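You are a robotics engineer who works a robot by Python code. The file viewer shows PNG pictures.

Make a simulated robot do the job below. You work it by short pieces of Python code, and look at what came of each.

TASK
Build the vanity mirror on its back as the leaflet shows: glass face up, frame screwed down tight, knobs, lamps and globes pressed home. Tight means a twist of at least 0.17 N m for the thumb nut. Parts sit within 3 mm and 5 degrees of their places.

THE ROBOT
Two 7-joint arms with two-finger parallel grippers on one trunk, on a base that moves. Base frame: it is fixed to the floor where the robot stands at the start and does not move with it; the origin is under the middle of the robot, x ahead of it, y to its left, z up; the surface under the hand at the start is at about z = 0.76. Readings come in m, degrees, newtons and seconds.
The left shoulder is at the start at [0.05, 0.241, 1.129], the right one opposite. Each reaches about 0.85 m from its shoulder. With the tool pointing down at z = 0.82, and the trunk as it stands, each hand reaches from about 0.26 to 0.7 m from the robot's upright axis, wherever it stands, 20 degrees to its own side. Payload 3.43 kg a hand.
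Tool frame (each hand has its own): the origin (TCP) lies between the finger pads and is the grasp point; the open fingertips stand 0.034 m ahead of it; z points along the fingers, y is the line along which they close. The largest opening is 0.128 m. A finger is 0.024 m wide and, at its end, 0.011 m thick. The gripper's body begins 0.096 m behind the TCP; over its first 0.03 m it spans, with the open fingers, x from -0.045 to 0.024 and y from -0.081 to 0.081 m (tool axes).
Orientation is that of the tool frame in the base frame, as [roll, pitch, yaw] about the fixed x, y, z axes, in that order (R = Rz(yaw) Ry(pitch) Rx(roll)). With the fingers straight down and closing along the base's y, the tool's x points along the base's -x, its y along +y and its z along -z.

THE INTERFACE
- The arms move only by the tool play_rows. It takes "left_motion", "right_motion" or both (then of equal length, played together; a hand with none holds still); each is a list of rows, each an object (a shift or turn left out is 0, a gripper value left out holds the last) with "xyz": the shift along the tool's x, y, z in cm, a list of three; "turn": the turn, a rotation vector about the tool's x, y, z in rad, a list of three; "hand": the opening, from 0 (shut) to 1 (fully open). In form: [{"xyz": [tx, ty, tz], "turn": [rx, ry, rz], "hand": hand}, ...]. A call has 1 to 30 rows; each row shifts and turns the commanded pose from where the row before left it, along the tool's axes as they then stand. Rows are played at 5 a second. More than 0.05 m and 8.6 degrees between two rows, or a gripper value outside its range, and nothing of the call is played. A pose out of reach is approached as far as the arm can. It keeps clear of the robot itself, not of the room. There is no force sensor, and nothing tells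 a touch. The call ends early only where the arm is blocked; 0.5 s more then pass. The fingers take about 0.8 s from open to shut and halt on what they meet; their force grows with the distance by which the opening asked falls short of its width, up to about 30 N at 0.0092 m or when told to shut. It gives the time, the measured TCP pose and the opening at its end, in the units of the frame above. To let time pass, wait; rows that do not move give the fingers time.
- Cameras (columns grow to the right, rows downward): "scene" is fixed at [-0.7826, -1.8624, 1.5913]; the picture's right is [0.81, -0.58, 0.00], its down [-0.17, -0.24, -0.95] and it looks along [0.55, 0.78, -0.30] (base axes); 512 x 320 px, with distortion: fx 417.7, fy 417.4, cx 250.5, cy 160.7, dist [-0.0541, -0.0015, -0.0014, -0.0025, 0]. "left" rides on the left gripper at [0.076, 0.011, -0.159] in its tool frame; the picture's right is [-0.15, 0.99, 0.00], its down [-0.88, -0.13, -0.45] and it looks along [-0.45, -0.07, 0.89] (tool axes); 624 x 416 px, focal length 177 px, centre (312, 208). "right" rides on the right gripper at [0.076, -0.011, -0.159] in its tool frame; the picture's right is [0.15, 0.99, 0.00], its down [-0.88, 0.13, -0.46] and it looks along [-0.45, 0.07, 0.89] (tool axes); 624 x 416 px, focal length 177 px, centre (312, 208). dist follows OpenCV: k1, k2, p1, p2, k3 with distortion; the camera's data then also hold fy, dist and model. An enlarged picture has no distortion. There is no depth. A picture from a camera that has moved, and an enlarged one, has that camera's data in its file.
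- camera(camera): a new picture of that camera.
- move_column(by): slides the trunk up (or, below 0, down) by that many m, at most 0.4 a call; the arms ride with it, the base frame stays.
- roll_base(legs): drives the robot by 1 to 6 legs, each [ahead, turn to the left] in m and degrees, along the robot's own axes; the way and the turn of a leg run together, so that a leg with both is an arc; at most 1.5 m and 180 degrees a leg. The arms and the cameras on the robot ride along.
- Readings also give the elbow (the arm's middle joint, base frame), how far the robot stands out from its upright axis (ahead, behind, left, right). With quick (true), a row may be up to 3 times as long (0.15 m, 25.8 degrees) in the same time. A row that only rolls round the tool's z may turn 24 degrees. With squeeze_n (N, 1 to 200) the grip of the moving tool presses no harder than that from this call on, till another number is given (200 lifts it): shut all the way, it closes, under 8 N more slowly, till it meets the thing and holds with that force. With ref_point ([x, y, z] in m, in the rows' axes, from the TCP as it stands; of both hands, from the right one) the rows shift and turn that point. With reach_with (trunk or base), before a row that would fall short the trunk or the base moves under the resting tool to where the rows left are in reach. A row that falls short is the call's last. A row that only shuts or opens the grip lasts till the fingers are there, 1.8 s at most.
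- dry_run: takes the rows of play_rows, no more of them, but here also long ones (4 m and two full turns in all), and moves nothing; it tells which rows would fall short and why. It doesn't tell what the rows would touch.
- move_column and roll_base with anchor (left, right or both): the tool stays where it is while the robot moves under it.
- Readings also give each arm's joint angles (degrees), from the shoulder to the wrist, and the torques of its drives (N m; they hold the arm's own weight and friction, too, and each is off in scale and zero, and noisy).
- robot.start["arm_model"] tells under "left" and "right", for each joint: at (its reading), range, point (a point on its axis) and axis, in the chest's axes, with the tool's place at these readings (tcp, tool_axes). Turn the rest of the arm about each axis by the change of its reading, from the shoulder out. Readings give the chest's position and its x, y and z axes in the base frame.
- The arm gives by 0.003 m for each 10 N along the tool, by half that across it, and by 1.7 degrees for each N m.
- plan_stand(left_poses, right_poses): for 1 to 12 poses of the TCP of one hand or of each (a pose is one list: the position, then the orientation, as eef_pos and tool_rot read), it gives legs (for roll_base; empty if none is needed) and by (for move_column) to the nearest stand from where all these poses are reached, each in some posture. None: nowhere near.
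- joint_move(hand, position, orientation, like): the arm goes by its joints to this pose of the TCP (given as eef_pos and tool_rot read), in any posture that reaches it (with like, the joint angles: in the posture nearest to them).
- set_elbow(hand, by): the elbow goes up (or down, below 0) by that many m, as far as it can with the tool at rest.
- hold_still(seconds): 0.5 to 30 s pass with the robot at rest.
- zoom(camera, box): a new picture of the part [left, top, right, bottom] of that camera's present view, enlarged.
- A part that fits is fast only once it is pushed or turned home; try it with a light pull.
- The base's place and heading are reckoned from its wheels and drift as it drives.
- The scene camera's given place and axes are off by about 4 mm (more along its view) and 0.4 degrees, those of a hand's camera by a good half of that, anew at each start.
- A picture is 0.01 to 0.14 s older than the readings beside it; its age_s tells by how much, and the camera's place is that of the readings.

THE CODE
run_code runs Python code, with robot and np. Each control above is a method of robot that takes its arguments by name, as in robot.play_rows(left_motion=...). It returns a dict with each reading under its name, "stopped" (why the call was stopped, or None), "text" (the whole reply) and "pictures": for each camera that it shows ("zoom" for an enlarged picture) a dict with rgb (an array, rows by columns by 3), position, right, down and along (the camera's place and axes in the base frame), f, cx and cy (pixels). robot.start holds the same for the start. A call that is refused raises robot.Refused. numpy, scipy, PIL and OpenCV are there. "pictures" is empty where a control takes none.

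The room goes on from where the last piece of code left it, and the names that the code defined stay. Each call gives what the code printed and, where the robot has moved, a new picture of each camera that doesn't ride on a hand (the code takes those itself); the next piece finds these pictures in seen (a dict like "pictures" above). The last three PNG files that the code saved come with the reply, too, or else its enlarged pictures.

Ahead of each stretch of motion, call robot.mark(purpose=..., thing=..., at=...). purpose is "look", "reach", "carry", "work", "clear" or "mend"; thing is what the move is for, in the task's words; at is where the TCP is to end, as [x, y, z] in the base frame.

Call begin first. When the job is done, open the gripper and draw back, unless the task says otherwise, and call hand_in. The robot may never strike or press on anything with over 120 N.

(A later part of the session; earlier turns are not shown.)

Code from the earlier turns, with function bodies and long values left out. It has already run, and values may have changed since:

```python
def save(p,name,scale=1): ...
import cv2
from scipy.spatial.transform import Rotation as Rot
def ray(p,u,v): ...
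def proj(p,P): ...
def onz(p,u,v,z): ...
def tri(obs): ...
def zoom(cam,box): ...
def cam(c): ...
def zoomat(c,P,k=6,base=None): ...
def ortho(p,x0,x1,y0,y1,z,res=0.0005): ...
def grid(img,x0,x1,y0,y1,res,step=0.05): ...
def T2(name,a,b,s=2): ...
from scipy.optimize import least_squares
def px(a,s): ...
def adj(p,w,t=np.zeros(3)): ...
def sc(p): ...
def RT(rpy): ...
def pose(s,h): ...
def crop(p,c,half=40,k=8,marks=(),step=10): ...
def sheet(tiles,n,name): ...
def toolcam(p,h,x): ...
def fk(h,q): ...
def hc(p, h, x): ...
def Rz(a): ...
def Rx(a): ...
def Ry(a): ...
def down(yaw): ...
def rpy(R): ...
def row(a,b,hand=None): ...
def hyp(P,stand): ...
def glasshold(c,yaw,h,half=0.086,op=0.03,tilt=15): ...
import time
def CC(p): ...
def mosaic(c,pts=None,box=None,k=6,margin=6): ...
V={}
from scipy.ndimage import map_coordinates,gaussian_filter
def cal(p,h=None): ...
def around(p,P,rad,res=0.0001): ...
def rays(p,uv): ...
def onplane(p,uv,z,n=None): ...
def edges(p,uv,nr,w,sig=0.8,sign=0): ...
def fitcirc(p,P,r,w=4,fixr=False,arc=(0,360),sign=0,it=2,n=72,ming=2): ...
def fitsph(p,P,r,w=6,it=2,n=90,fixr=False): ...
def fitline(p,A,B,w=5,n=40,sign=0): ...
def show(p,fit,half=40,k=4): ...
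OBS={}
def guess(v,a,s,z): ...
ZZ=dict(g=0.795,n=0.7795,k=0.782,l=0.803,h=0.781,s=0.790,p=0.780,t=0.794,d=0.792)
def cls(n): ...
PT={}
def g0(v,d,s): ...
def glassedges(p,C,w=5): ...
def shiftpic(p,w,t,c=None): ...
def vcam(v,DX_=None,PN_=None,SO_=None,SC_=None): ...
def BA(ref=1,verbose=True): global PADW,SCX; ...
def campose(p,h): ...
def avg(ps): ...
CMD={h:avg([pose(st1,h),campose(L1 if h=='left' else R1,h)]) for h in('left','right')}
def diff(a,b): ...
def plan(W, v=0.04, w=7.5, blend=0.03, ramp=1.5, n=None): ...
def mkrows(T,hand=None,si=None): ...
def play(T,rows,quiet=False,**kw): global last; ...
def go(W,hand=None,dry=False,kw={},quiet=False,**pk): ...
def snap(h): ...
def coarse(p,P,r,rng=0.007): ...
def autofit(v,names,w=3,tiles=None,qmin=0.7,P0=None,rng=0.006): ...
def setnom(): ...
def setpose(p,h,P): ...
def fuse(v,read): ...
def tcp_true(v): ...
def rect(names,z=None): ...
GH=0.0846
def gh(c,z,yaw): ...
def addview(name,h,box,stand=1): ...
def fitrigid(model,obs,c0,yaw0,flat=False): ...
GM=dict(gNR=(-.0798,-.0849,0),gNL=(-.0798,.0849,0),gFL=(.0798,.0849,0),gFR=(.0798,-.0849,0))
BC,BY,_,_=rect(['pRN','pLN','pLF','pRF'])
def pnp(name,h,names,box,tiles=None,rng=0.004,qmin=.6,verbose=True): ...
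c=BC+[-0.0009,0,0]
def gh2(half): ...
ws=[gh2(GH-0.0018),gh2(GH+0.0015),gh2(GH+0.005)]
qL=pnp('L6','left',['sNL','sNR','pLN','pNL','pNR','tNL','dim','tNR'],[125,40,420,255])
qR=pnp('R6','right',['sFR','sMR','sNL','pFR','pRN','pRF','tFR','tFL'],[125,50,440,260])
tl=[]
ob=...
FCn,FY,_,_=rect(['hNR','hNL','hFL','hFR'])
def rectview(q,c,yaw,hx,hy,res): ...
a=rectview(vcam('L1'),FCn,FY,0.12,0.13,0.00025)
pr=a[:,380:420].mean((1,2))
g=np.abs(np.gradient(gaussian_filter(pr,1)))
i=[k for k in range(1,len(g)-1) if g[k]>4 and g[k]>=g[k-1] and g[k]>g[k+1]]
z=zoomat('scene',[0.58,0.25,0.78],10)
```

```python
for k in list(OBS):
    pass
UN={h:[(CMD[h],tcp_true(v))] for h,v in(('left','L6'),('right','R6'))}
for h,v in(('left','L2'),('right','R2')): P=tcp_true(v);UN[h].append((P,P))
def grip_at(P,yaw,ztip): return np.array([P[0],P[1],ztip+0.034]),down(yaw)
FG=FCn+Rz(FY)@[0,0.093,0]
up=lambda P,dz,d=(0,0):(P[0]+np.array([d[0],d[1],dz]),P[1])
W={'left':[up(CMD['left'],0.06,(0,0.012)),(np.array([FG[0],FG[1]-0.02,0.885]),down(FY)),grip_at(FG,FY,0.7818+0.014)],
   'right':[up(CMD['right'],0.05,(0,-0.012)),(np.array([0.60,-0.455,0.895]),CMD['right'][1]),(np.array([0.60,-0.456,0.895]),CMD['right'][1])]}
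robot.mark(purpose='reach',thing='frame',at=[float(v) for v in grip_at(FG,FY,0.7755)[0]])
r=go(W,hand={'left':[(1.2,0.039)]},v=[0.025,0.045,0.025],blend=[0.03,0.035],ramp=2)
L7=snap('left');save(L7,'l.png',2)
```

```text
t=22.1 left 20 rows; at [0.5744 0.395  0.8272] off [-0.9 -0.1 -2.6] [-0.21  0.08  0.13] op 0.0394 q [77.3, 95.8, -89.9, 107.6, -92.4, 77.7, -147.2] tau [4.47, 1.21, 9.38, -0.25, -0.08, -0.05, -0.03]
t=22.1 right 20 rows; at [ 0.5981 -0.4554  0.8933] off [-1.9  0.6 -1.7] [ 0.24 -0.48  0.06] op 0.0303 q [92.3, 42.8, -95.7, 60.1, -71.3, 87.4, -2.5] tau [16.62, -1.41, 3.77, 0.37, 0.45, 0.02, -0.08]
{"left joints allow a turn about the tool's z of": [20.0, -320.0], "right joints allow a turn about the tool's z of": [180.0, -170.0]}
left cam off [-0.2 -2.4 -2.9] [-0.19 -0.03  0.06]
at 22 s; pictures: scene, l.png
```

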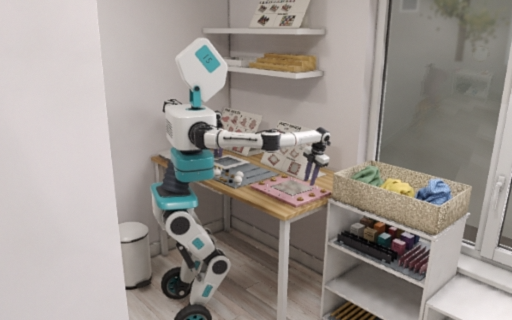

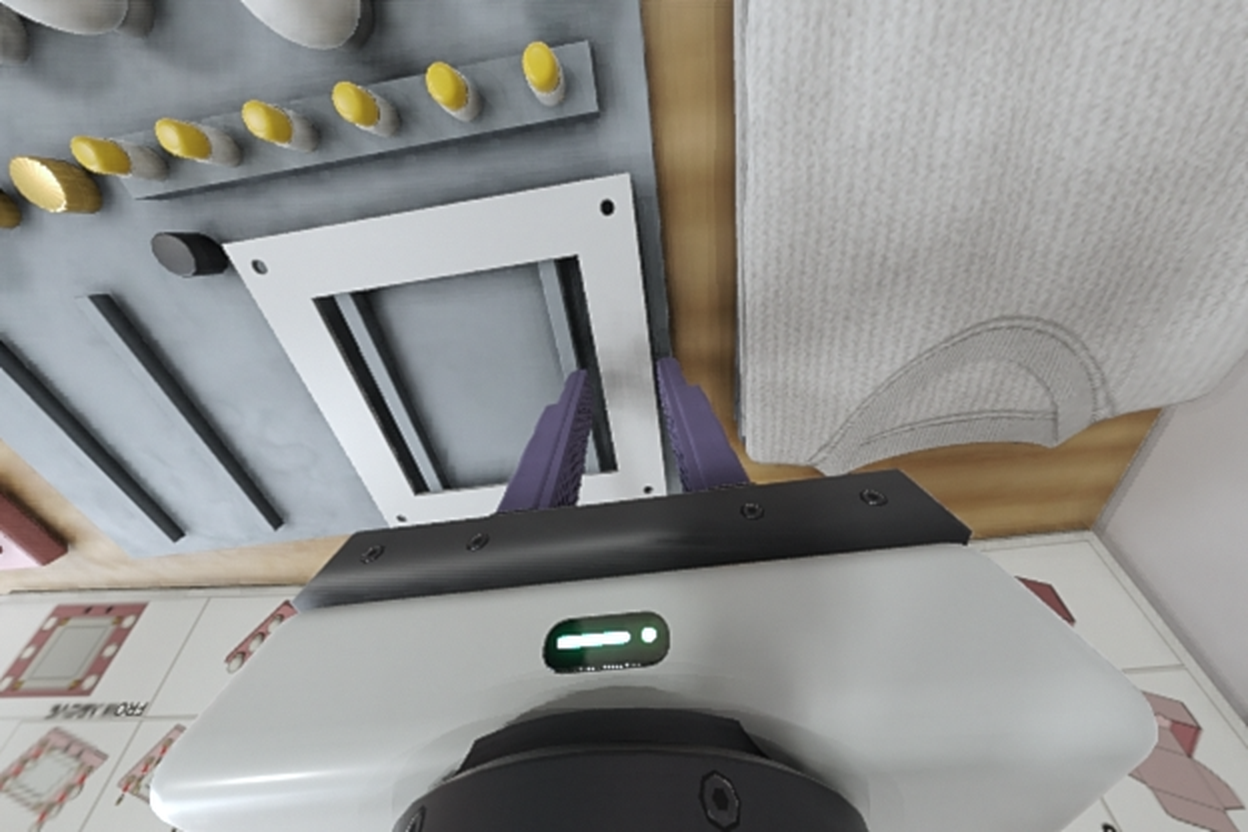

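```python
tl=[]
q=pnp('L7','left',['hNR','hNL','hFL','hFR','k2','n4'],[0,10,340,268],tl)
sheet(tl,6,'a.png')
UN['left'].append((CMD['left'],tcp_true('L7')))
UN['right'].append((CMD['right'],pose(last,'right')))
def fitG(h,apply=True):
    def tr(x,P): R=Rot.from_rotvec(x[:3]).as_matrix();c=np.array([0.55,-0.1,0.85]);return R@(P[0]-c)+c+x[3:],R@P[1]
    def f(x): return np.concatenate([np.r_[(tr(x,a)[0]-b[0])/0.0008,Rot.from_matrix(tr(x,a)[1]@b[1].T).as_rotvec()/0.003] for a,b in UN[h]])
    x=least_squares(f,np.zeros(6),x_scale=1e-3).x
    print(h,'G',np.degrees(x[:3]),x[3:]*1000);
    for a,b in UN[h][-8:]: print('   ',np.round(a[0],3),*diff(tr(x,a),b))
    if apply: UN[h]=[(tr(x,a),b) for a,b in UN[h]];CMD[h]=tr(x,CMD[h])
fitG('left');fitG('right')
save(V['L7'],'b.png',0.7)
```

```text
low L7 n4 0.58
L7 corr [ 1.  -1.3  0.6 -0.  -0.3  1.8] {'hNR': 1.9, 'hNL': 0.5, 'hFL': 0.1, 'hFR': 0.4, 'k2': 1.1} true - cmd [-0.4 -1.4 -0.8] [-0.14 -0.05  0.13]
left G [-0.1122 -0.0214  0.1431] [ 0.6842 -1.0894  0.3353]
    [ 0.616 -0.207  0.819] [-0.1 -0.7  0.1] [-0.01  0.02  0.21]
    [0.603 0.135 0.847] [-0.1  1.   0.1] [ 0.11  0.02 -0.14]
    [0.575 0.395 0.83 ] [ 0.2 -0.3 -0.2] [-0.03 -0.03 -0.01]
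right G [ 0.1642 -0.2931 -0.0864] [-0.8431  0.4427 -0.5084]
    [ 0.629 -0.374  0.82 ] [-0.5 -0.   0.5] [ 0.08 -0.09 -0.01]
    [ 0.622 -0.043  0.848] [ 0.7 -0.3 -0. ] [-0.16  0.29  0.09]
    [ 0.6   -0.456  0.895] [-0.3  0.4 -0.4] [ 0.07 -0.19  0.15]
at 22 s; pictures: a.png, b.png
```

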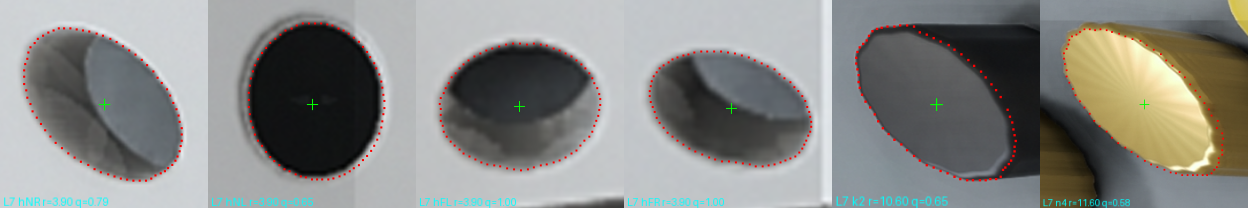

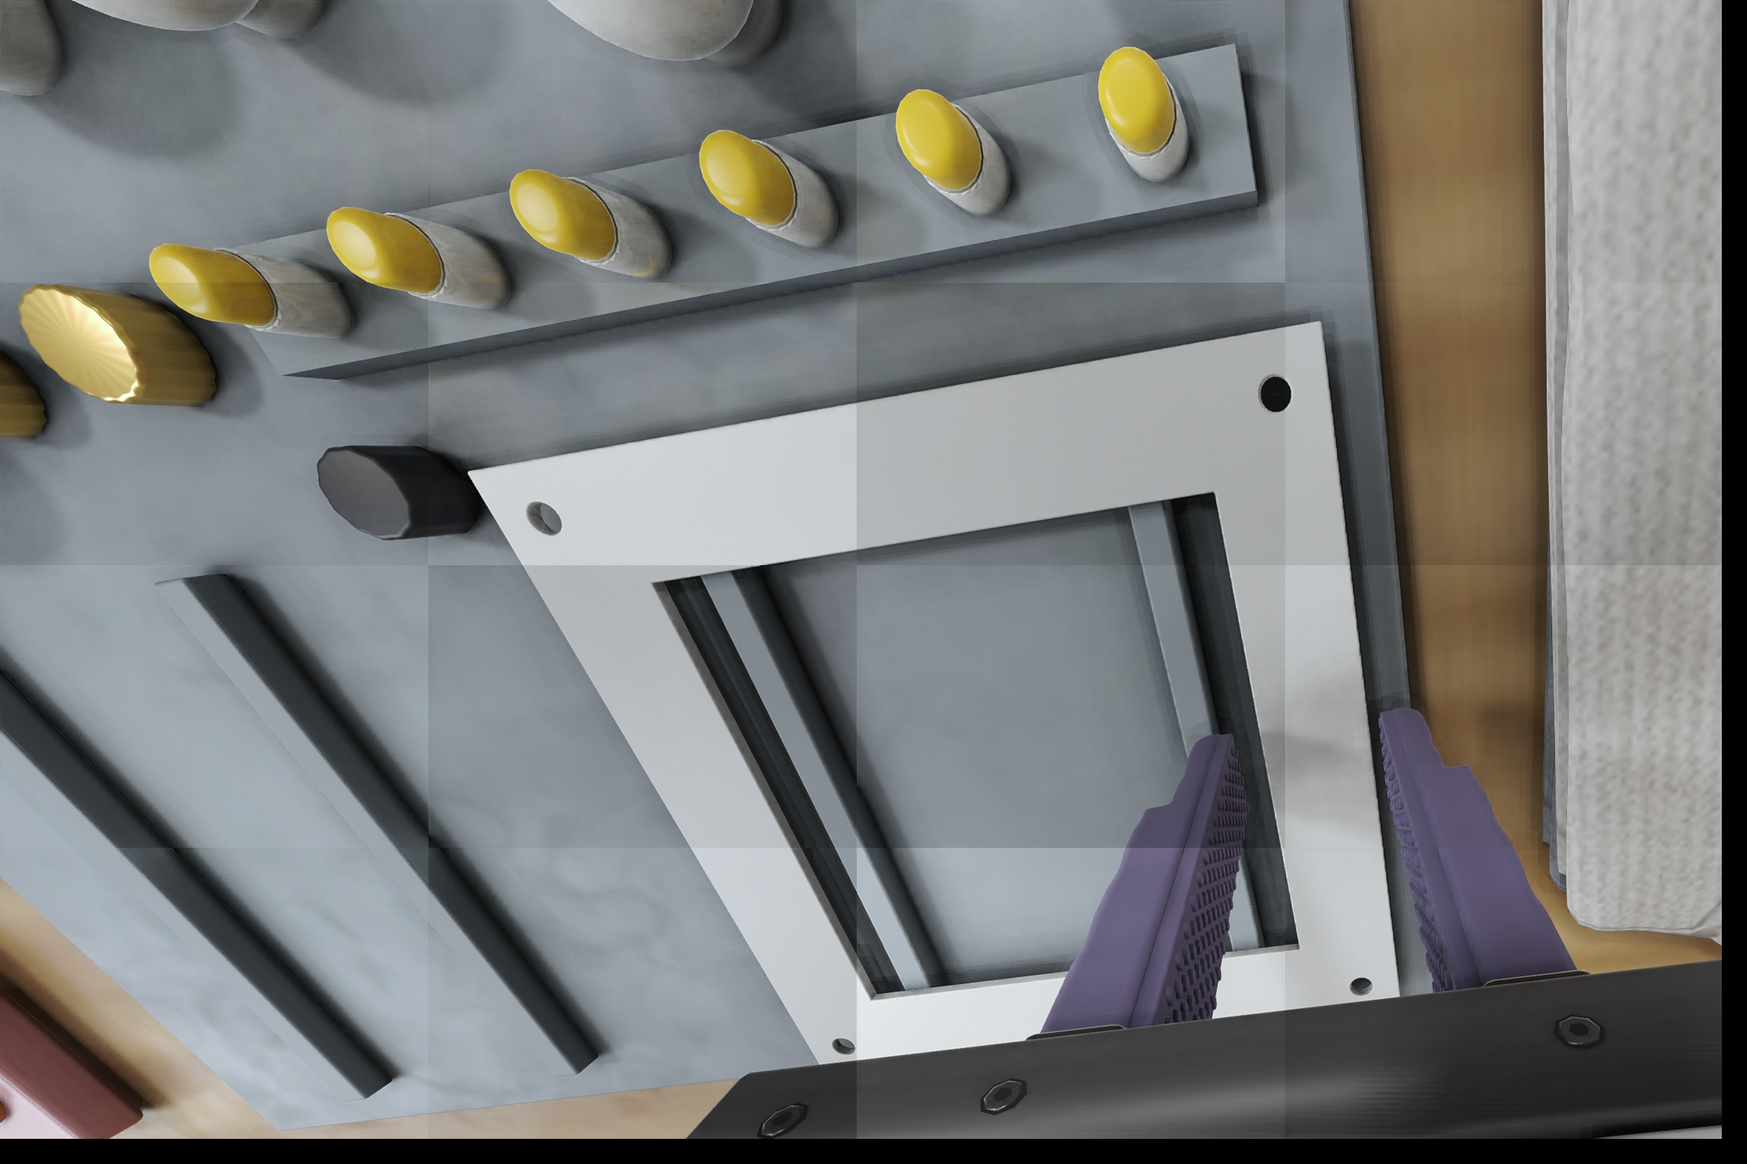

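```python
OBS.pop(('L7','k2'),None)
def refit_hole(v,n):
    q=vcam(v);P=onz(q,*OBS[v,n],ZZ['h']);ft=fitcirc(q,P,0.00395,w=1.2,fixr=False);return ft
tl=[]
for v,n in(('L7','hNL'),('L7','hNR'),('L2','hNR'),('L2','hFR'),('L1','hNR'),('L1','hNL')):
    ft=refit_hole(v,n);ft['n']=v+n;tl.append(show(V[v],ft,32,5));print(v,n,ft['uv']-OBS[v,n],ft['r'],ft['q'])
sheet(tl,3,'a.png')
BA()
print('frame',rect(['hNR','hNL','hFL','hFR']),'true - cmd',*diff(CMD['left'],tcp_true('L7')))
```

```text
L7 hNL [ 0.3118 -0.6549] 0.0037507213753667744 1.0
L7 hNR [-0.7366  0.0024] 0.00407365088481874 1.0
L2 hNR [-0.0455 -0.7228] 0.0037664319140823855 1.0
L2 hFR [-0.0862  0.0877] 0.003966540467224829 0.8888888888888888
L1 hNR [0.0402 0.0292] 0.003909613847368149 0.9305555555555556
L1 hNL [0.0435 0.0312] 0.003904930411342299 1.0
cost 85.65926044358649 DX {'left': array([ 1.15,  2.44,  0.72, -0.57,  0.25, -2.13]), 'right': array([ 0.86, -1.59, -0.95, -2.01, -0.44,  4.57])} SC [-0.0034 -0.0015  0.0026  0.0123 -0.0114 -0.0013] pw 0.011732862075619811
SO {0: array([0.0002, 0.0013, 0.0103])}
{'L0': array([ 0.5,  0.4, -0.2, -0.1,  0.2, -0.8]), 'L1': array([-0.2, -0.7,  0.4,  0.5,  0.8, -0.2]), 'L2': array([ 0.2,  1.1,  0.2, -0.1, -0.2, -0.1]), 'L4': array([-1. , -0.6, -0.6, -0.8,  0.5, -0.2]), 'L5': array([ 0.5, -0.3, -0. , -0. ,  0.6,  0.6]), 'L6': array([ 0.6,  0.3,  0.1,  0.1, -0.7,  0. ]), 'L7': array([-0.2, -0. ,  0.5,  0.2, -0. ,  1.5]), 'R0': array([-0.2,  0. ,  0.4,  0.1, -0.2, -0.1]), 'R1': array([ 0.6,  0.7,  0.4,  0.4,  0.9, -0.2]), 'R2': array([-0.9, -0.1,  0.2, -0.2, -0.1, -0.4]), 'R4': array([-0.1,  0.2,  0.7,  0.3, -0.3,  0.2]), 'R5': array([-0.1,  1.1,  0.6, -0.4, -0.9,  0.2]), 'R6': array([-0.4, -0.1, -1.7, -0.2, -0.3, -0.6])}
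{'G': np.float64(0.7813), 'd': np.float64(0.7913), 'g': np.float64(0.7936), 'h': np.float64(0.7815), 'k': np.float64(0.7839), 'l': np.float64(0.803), 'n': np.float64(0.7807), 'p': np.float64(0.7832), 's': np.float64(0.7916), 't': np.float64(0.7955)}
L1 rms 0.40 {'n4': 1.0}
L2 rms 0.33 {}
L4 rms 0.33 {}
L5 rms 0.15 {}
L6 rms 0.14 {}
L7 rms 0.29 {}
Lm rms 0.52 {'n1': 1.1}
R1 rms 0.36 {'dim': 1.0}
R2 rms 0.20 {}
R4 rms 0.13 {}
R5 rms 0.12 {}
R6 rms 0.19 {}
Rm rms 0.32 {}
Rp rms 0.19 {}
Sb rms 0.63 {}
Sm rms 0.72 {'hFL': 1.0, 'gNL': 1.1, 'gFR': 1.0, 'gFL': 1.5}
frame (array([0.5854, 0.3028, 0.7815]), np.float64(6.286421054071196), np.float64(0.18153853428846514), np.float64(0.1918105829712188)) true - cmd [ 0.2 -0.2 -0.6] [-0.1   0.04 -0.02]
at 22 s; pictures: a.png
```

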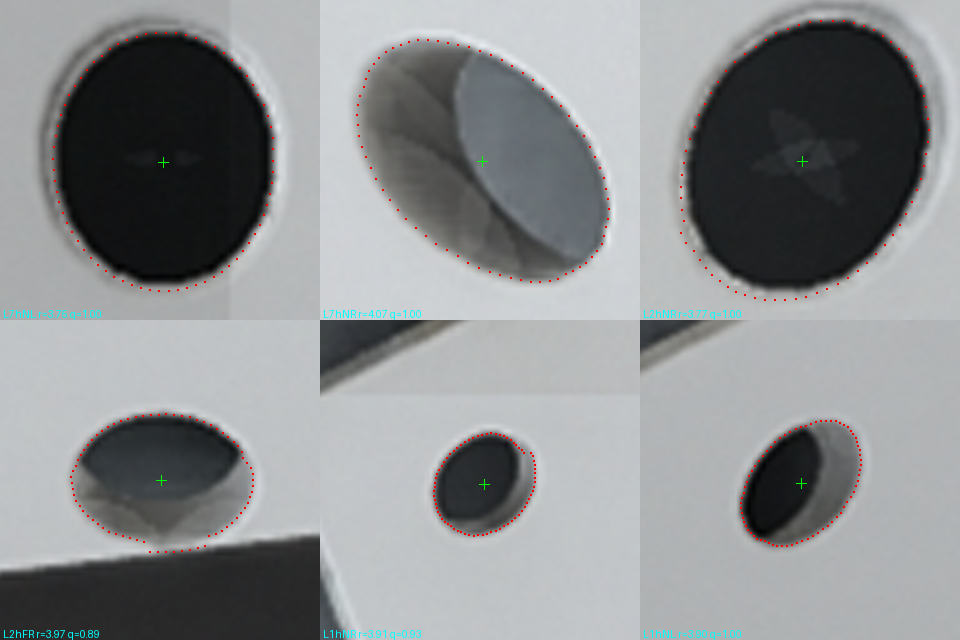

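```python
FCn,FY,_,_=rect(['hNR','hNL','hFL','hFR']);FG=FCn+Rz(FY)@[0,0.093,0]
def grip(h,op,**kw):
    global last
    r=robot.play_rows(**{h+'_motion':[dict(hand=float(np.clip(op/0.128,0,1)))]},**kw);last=r
    print('t=%.1f'%r['time'],h,'grip',r[h+'_opening'],'off',*diff(CMD[h],pose(r,h)),'tau',r[h+'_joint torques'],r['stopped'] or '');return r
r=go({'left':[grip_at(FG+[-0.0002,0.0002,0],FY,0.7752+0.0009)]},v=0.009)
grip('left',0)
robot.mark(purpose='carry',thing='frame',at=[0.616,-0.198,0.817])
r=go({'left':[up(CMD['left'],0.015)]},v=0.006)
L8=snap('left');save(L8,'l.png',2)
addview('L8','left',[20,10,340,268])
z=zoomat('scene',[0.58,0.25,0.78],10);save(z,'b.png',2.5)
```

```text
t=23.0 left 4 rows; at [0.5752 0.3944 0.8156] off [ 0.2 -1.   5.5] [-0.39 -0.14  0.11] op 0.0396 q [75.8, 95.3, -91.0, 106.6, -92.8, 74.9, -147.6] tau [1.67, 0.74, 4.01, -0.48, -0.11, -0.26, -0.13]
{"left joints allow a turn about the tool's z of": [20.0, -320.0]}
t=24.0 left grip 0.0001 off [0.5 1.  1.4] [0.   0.   0.11] tau [3.45, 0.87, 7.38, -0.2, -0.1, -0.14, 0.0] 
t=25.3 left 5 rows; at [0.5772 0.3967 0.8251] off [ 2.2  1.3 -0. ] [0.   0.   0.11] op 0.0001 q [76.3, 95.6, -89.6, 107.3, -92.7, 77.1, -147.2] tau [5.09, 1.42, 9.6, -0.46, -0.02, 0.06, -0.04]
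{"left joints allow a turn about the tool's z of": [20.0, -320.0]}
left cam off [-0.4 -0.6 -0.7] [-0.01 -0.03  0.02]
at 25 s; pictures: scene, l.png, b.png
```

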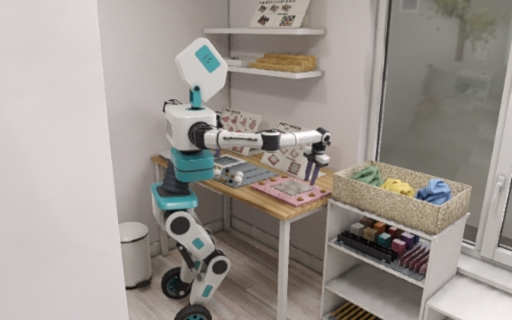

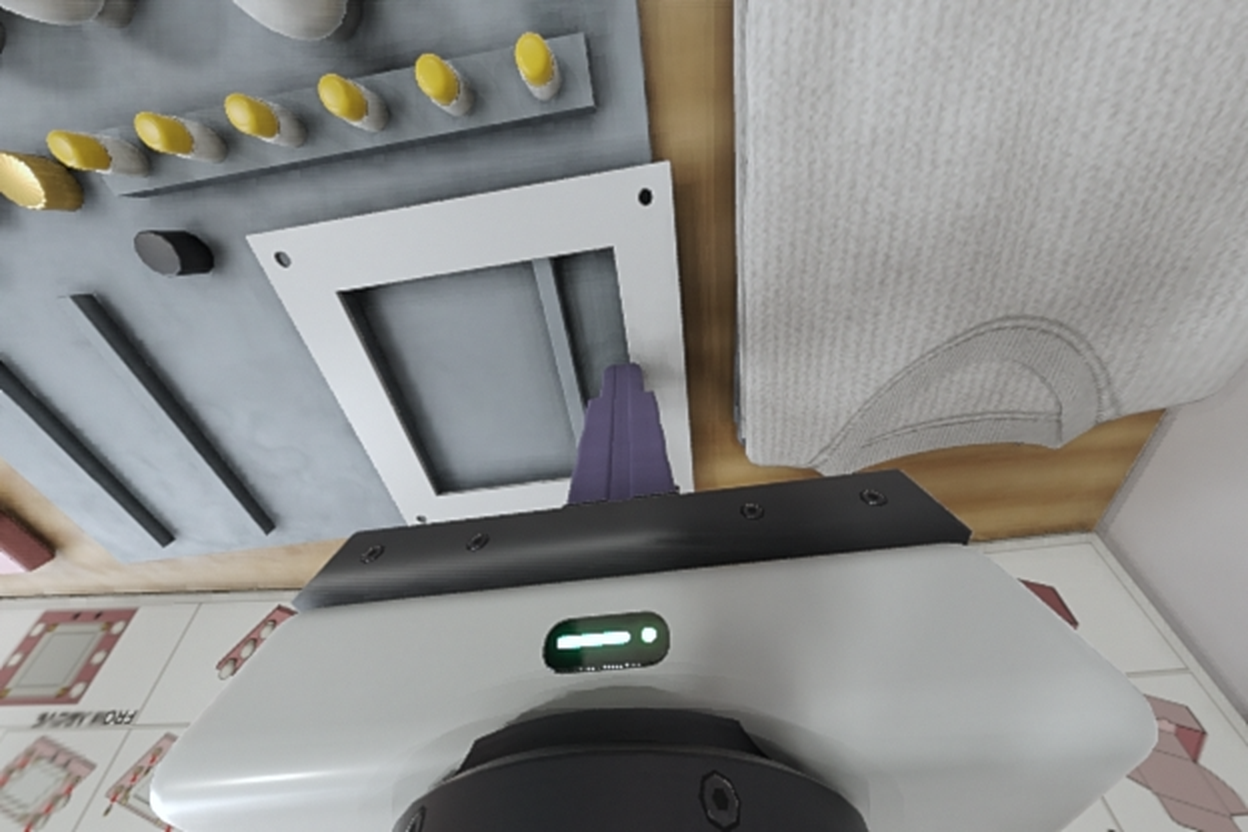

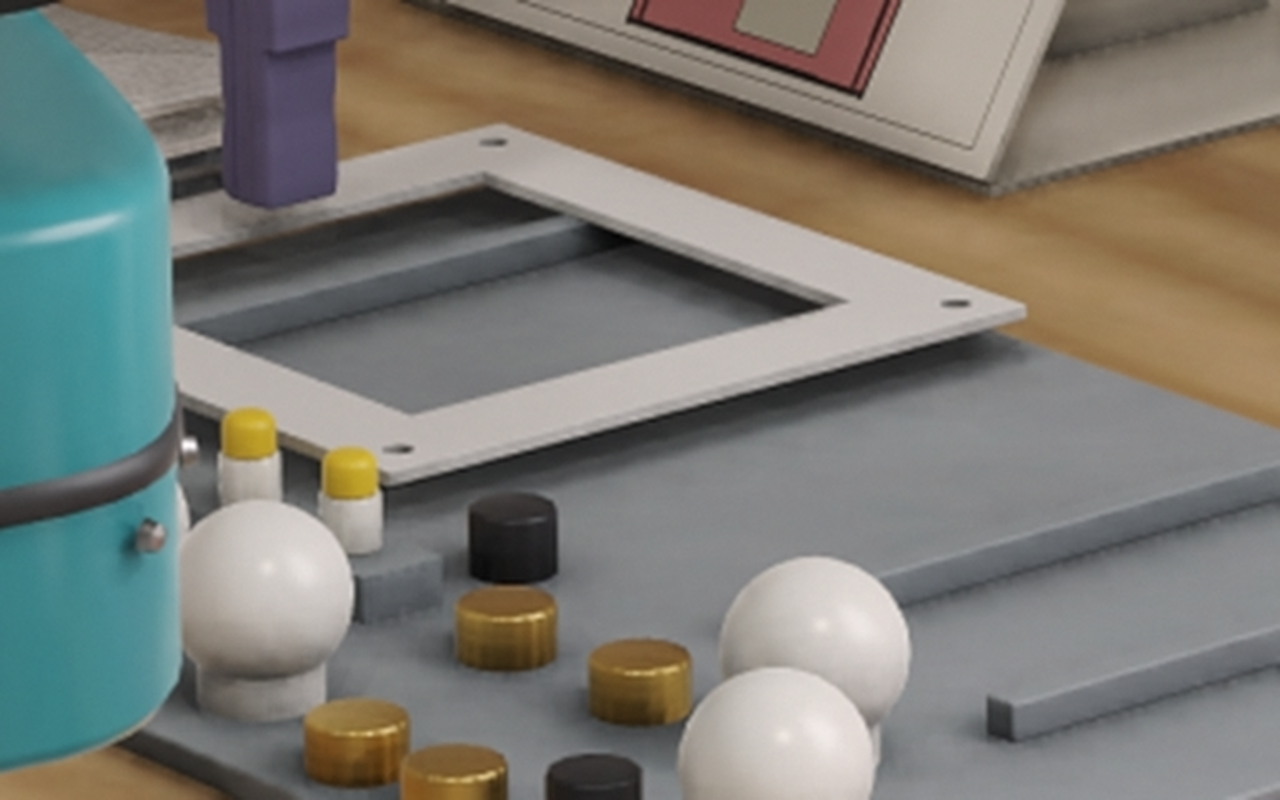

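```python
q7=vcam('L7');q8=vcam('L8')
tl=[]
P0={n:PT[n]+Rz(FY)@[0,0.016,0] for n in('hNR','hNL','hFR')}
res={}
for n in P0:
    ft=fitcirc(q8,coarse(q8,P0[n],0.004,0.006),0.004,w=3,fixr=True);res[n]=ft['P'];print(n,Rz(-FY)@(ft['P']-PT[n]),ft['q'])
a=rectview(q7,FG,FY,0.04,0.05,0.00015);b=rectview(q8,FG,FY,0.04,0.05,0.00015)
sheet([np.array(grid(x,-0.04,0.04,-0.05,0.05,0.00015,0.01)) for x in(a,b)],2,'a.png')
# rail height from two views
tl=[]
for z in(0.7755,0.7775,0.7795,0.7815):
    c=np.r_[(FCn+Rz(FY)@[-0.04,0.062,0])[:2],z]
    tl.append(np.vstack([rectview(vcam(v),c,FY,0.008,0.02,0.0001) for v in('L7','L1','L2','Rm')]))
sheet(tl,4,'b.png')
print(last['text'])
```

```text
hNR [-0.0004  0.0208  0.    ] 0.9861111111111112
hNL [-0.0004  0.0211  0.    ] 0.6527777777777778
hFR [0.0004 0.0208 0.    ] 0.8333333333333334
time: 25.3
left_eef_pos: [0.5772, 0.3967, 0.8251]
left_tool_rot: [180.0, 0.0, -173.6]
left_opening: 0.0001
left_joint angles: [76.3, 95.6, -89.6, 107.3, -92.7, 77.1, -147.2]
left_joint torques: [5.09, 1.42, 9.6, -0.46, -0.02, 0.06, -0.04]
left_elbow: [0.3065, 0.507, 1.129]
right_eef_pos: [0.5992, -0.4579, 0.8932]
right_tool_rot: [-164.8, -0.5, 4.5]
right_opening: 0.0303
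right_joint angles: [92.3, 42.7, -95.6, 59.9, -71.3, 87.4, -2.6]
right_joint torques: [16.45, -0.29, 3.84, 0.05, 0.44, -0.03, -0.04]
right_elbow: [0.2992, -0.5133, 1.1324]
left joints allow a turn about the tool's z of: [20.0, -320.0]
trunk travel left (down, up): [-0.3, 0.101]
robot x, y, heading: [0.1252, -0.0162, -14.4]
stands out: [0.673, 0.28, 0.604, 0.498]
chest position: [0.1293, -0.0157, 1.1264]
chest axes: [[0.9682, -0.2503, 0.0], [0.2503, 0.9682, 0.0], [0.0, 0.0, 1.0]]
at 25 s; pictures: a.png, b.png
```

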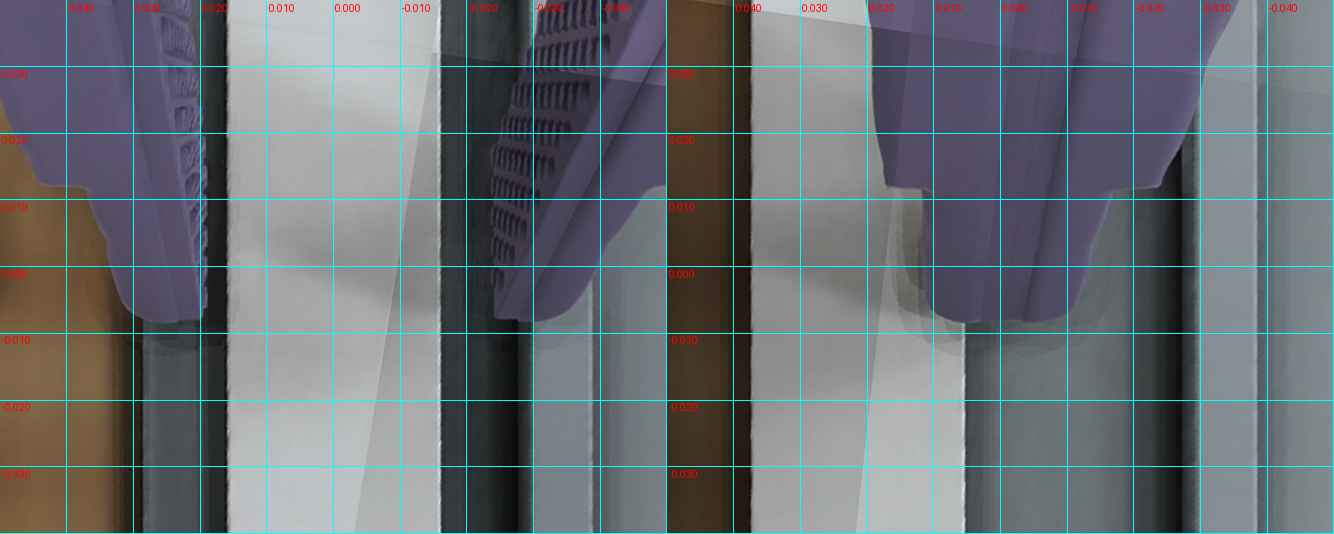

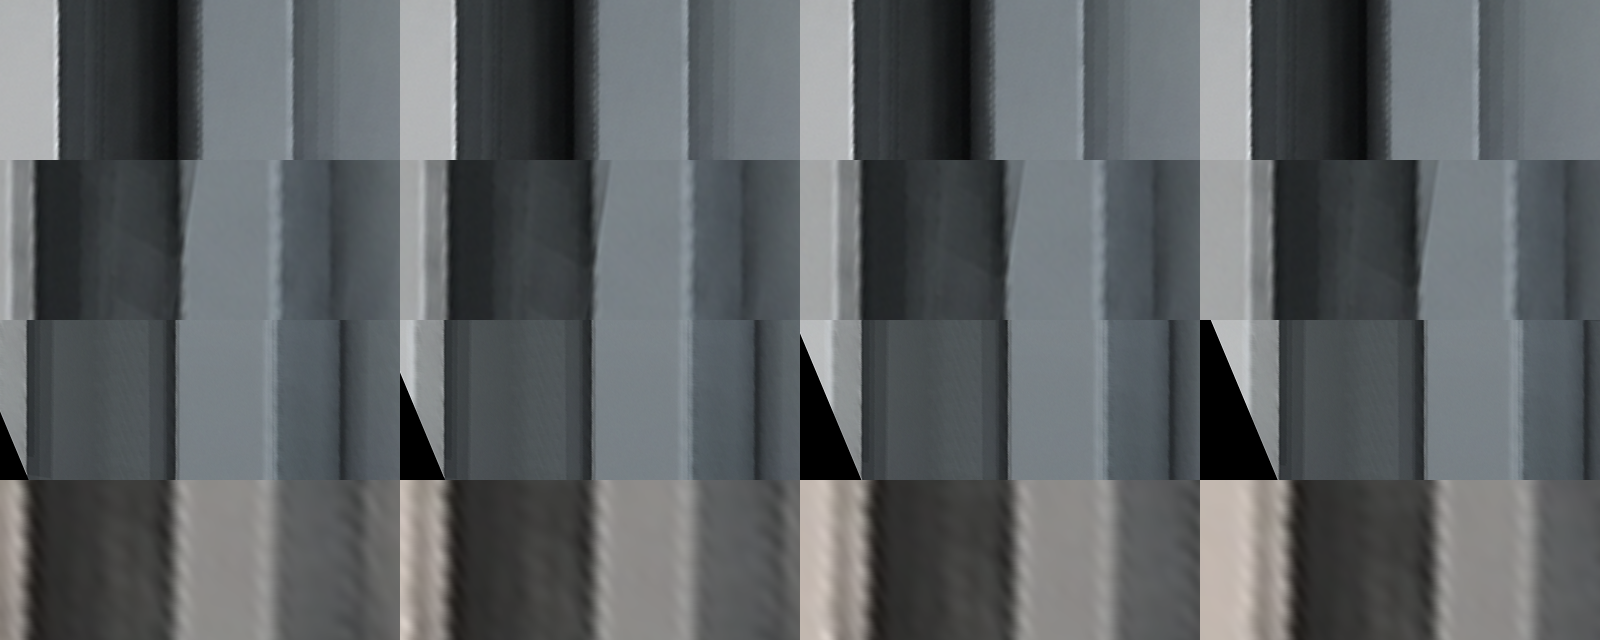

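```python
F2=FCn+Rz(FY)@[0,0.0209,0]
a=zoomat('left',F2+Rz(FY)@[-0.065,0.06,0],6);b=zoomat('left',F2+Rz(FY)@[0.06,-0.05,0],6);c=zoomat('left',F2+Rz(FY)@[-0.06,-0.07,0],6);d=zoomat('left',F2+Rz(FY)@[-0.01,0.06,0],6)
sheet([x['rgb'] for x in(a,b,c,d)],2,'a.png')
e=zoomat('right',F2,6);f_=zoomat('scene',F2,14)
save(e,'b.png',2);save(f_,'c.png',2.5)
```

```text
at 25 s; pictures: a.png, b.png, c.png
```

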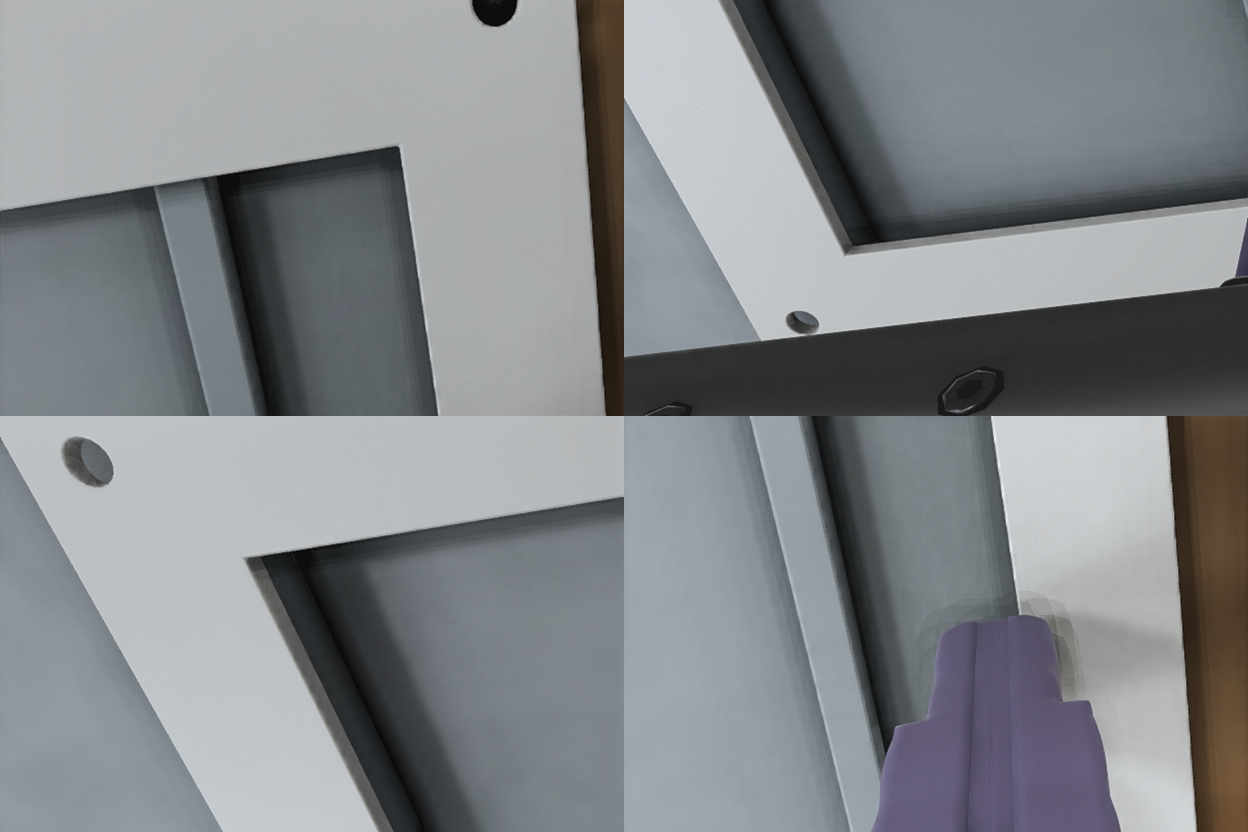

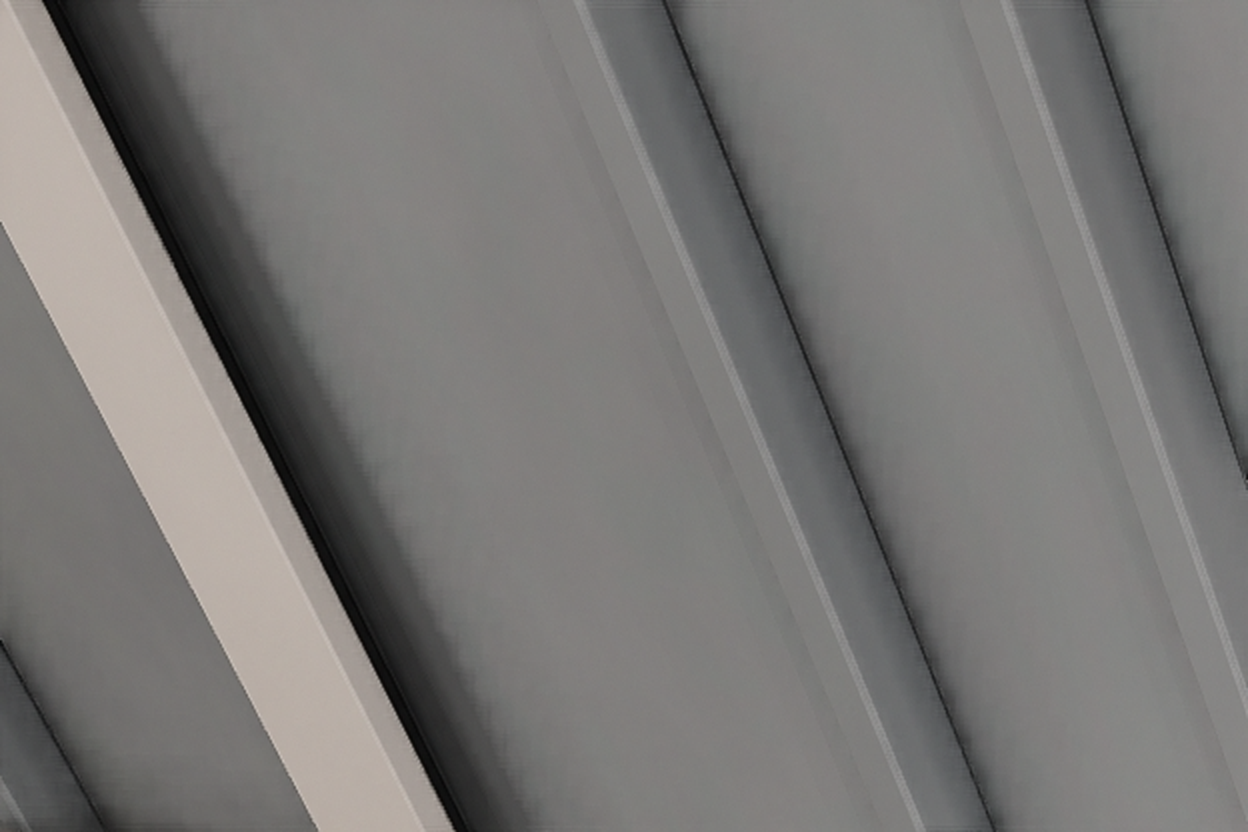

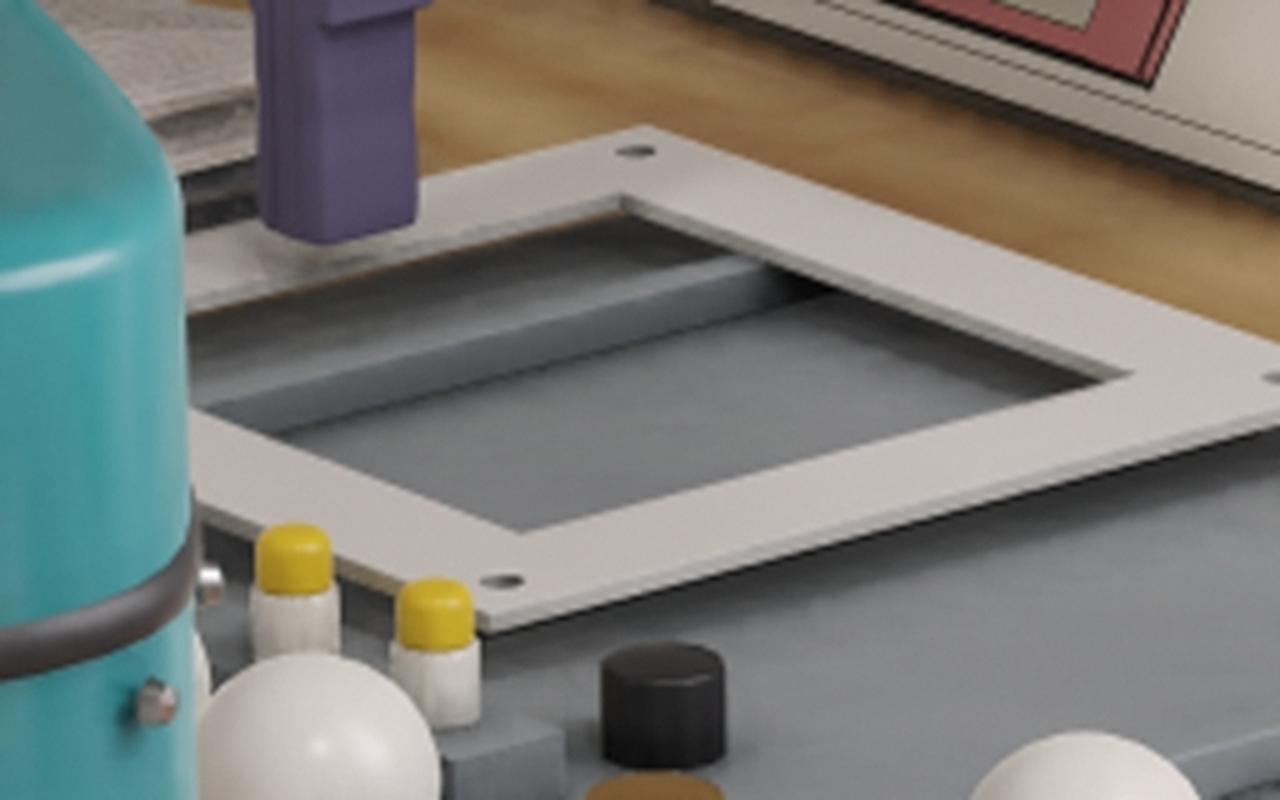

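```python
print(Rz(-FY)@(onz(cal(L8,'left'),*px((737,420),2),0.77)-F2),Rz(-FY)@(onz(cal(L8,'left'),*px((747,420),2),0.80)-F2))
a=zoomat('left',F2+Rz(FY)@[0.0,0.125,0],3);save(a,'a.png',2)
# stack corner heights from the scene camera and the left camera
Sc=zoomat('scene',F2+Rz(FY)@[0.05,0.14,0],12);save(Sc,'b.png',2.5)
cur=(0.1287,-0.0164,-14.45)
def hyp2(P,stand):
    R=Rz(cur[2]-stand[2]);return R@(P[0]-np.array([stand[0],stand[1],0]))+np.array([cur[0],cur[1],0]),R@P[1]
for stand in[(0.1287,-0.0164,0),(0.1287,-0.0164,4),(0.145,-0.018,2),(0.15,-0.018,0)]:
  for tilt in(15,):
    ws=[(F2[:2],0.85,FY),(F2[:2],0.776,FY),(F2[:2],0.84,FY),(BC[:2],0.84,BY),(BC[:2],0.782,BY)]
    seq={h:[CMD[h]]+[hyp2(glasshold([c[0],c[1],z],yw,h,0.106,0.03,tilt),stand) for c,z,yw in ws] for h in CMD}
    rows={h+'_motion':[row(a,b,0.03/0.128) for a,b in zip(seq[h],seq[h][1:])] for h in seq}
    print(stand,tilt,robot.dry_run(**rows)['text'])
```

```text
[ 0.0452  0.1428 -0.0115] [0.029  0.1402 0.0185]
(0.1287, -0.0164, 0) 15 right hand would fall short: row 1, 2, 3 (row 1: the arm would meet the robot's body; short by 0.044 m and 1.0 degrees; another posture of the arm reaches the last pose; with reach_with the robot looks for a place from which the rows are in reach)
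(0.1287, -0.0164, 4) 15 left hand would fall short: row 4, 5 (row 4: the arm would meet the robot's body; short by 0.006 m and 0.0 degrees; no clear posture reaches the last pose from here; it does with the base 0.1 m ahead and 0.0 to the left; it does with the tool turned by [-15.0, 4.0, 0.0] degrees about the base axes; with reach_with the robot looks for a place from which the rows are in reach)
right hand would fall short: row 1, 2, 3 (row 1: the arm would meet the robot's body; short by 0.012 m and 0.0 degrees; another posture of the arm reaches the last pose; with reach_with the robot looks for a place from which the rows are in reach)
(0.145, -0.018, 2) 15 right hand would fall short: row 1, 2, 3 (row 1: the arm would meet the robot's body; short by 0.021 m and 1.0 degrees; another posture of the arm reaches the last pose; with reach_with the robot looks for a place from which the rows are in reach)
(0.15, -0.018, 0) 15 right hand would fall short: row 1, 2, 3 (row 1: the arm would meet the robot's body; short by 0.035 m and 1.0 degrees; another posture of the arm reaches the last pose; with reach_with the robot looks for a place from which the rows are in reach)
at 25 s; pictures: scene, a.png, b.png
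```

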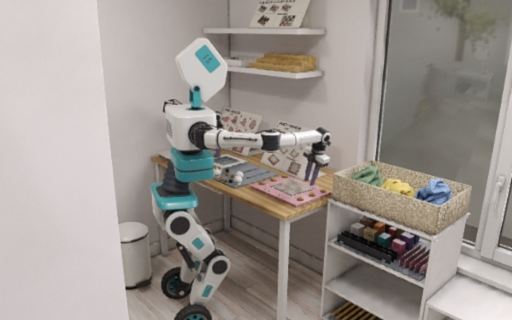

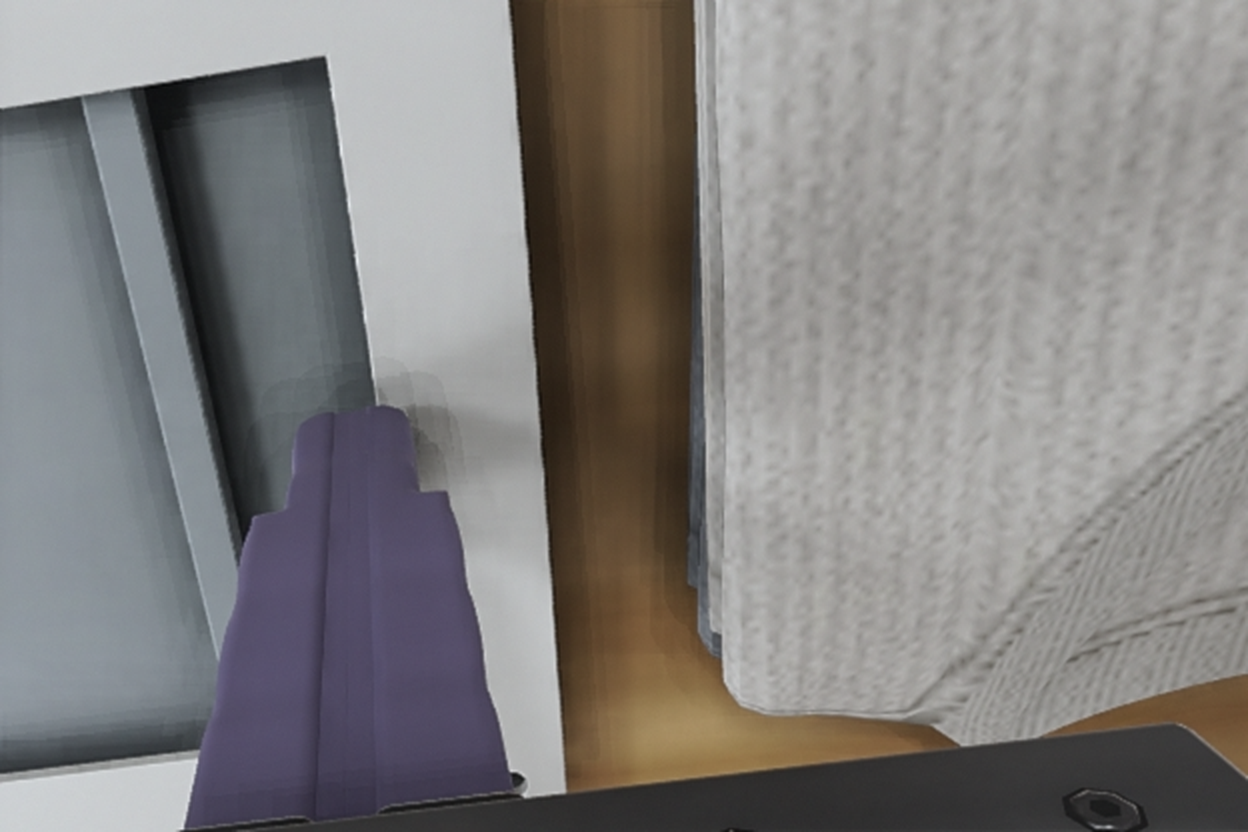

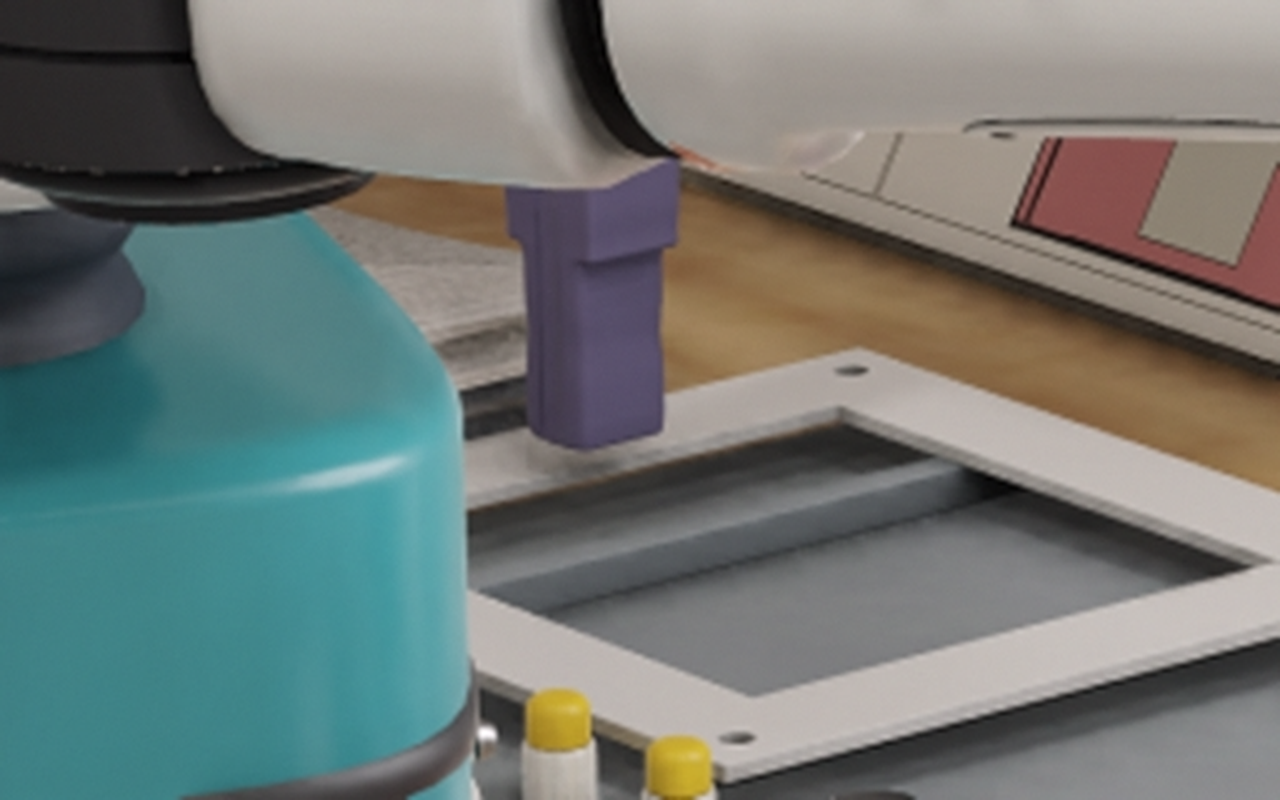

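```python
import re
def short(t):
    return ' | '.join(m[0][0]+' rows '+m[1]+' '+m[2][:22]+' '+m[3] for m in re.findall(r'(left|right) hand would fall short: row ([\d, ]+) \(row \d+: ([^;]*); short by ([\d.]+)',t)) or t[:40]
def test(stand,seqs,op=0.03):
    seq={h:[CMD[h]]+[hyp2(P,stand) for P in seqs[h]] for h in seqs}
    return short(robot.dry_run(**{h+'_motion':[row(a,b,op/0.128) for a,b in zip(seq[h],seq[h][1:])] for h in seq})['text'])
t=time.time()
for stand in[(0.1287,-0.0164,0),(0.1287,-0.0164,2),(0.1287,-0.0164,4),(0.1287,-0.0164,6),(0.1287,-0.0164,8),(0.11,-0.014,3)]:
  for tilt in(20,25):
    ws=[(F2[:2],0.85,FY),(F2[:2],0.776,FY),(F2[:2],0.84,FY),(BC[:2],0.84,BY),(BC[:2],0.782,BY)]
    print(stand,tilt,test(stand,{h:[glasshold([c[0],c[1],z],yw,h,0.106,0.025,tilt) for c,z,yw in ws] for h in CMD}))
print(time.time()-t)
```

```text
(0.1287, -0.0164, 0) 20 r rows 1, 2, 3 the arm would meet the 0.017
(0.1287, -0.0164, 0) 25 l rows 2 joint 7 at its end (1  0.024 | r rows 2 the arm would meet the 0.006
(0.1287, -0.0164, 2) 20 r rows 2, 3 the arm would meet the 0.072
(0.1287, -0.0164, 2) 25 l rows 2 joint 7 at its end (1  0.027
(0.1287, -0.0164, 4) 20 every row is in reach
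(0.1287, -0.0164, 4) 25 l rows 2 joint 7 at its end (1  0.032
(0.1287, -0.0164, 6) 20 every row is in reach
(0.1287, -0.0164, 6) 25 l rows 2 joint 7 at its end (1  0.036
(0.1287, -0.0164, 8) 20 l rows 4, 5 the arm would meet the 0.012
(0.1287, -0.0164, 8) 25 l rows 2, 3, 4 joint 7 at its end (1  0.046
(0.11, -0.014, 3) 20 r rows 2, 3 the arm would meet the 0.074
(0.11, -0.014, 3) 25 l rows 2, 3 joint 7 at its end (1  0.043
5.9596569538116455
at 25 s; pictures: scene
```

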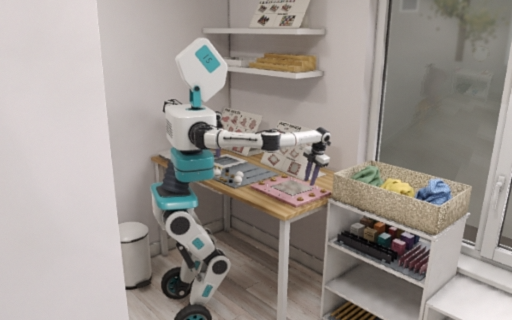

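```python
FY2=FY+np.degrees(0.0002/0.18);FG2=F2+Rz(FY2)@[0,0.093,0]
robot.mark(purpose='mend',thing='frame',at=[float(v) for v in grip_at(FG2,FY2,0.776)[0]])
r=go({'left':[grip_at(FG2,FY2,0.7915),grip_at(FG2,FY2,0.7765)]},hand={'left':0.058},v=[0.006,0.004],blend=0.003)
L9=snap('left');save(L9,'l.png',2)
z=zoomat('scene',F2,12);save(z,'b.png',2.5)
```

```text
t=27.2 left 9 rows; at [0.5728 0.4168 0.8148] off [-0.   0.8  4.3] [-0.3  -0.03 -0.15] op 0.0575 q [74.7, 96.9, -90.4, 104.4, -92.0, 74.3, -151.5] tau [3.05, 0.73, 6.79, -0.3, 0.07, -0.41, -0.14]
{"left joints allow a turn about the tool's z of": [20.0, -320.0]}
left cam off [1.2 1.1 3. ] [-0.18 -0.15 -0.01]
at 27 s; pictures: scene, l.png, b.png
```

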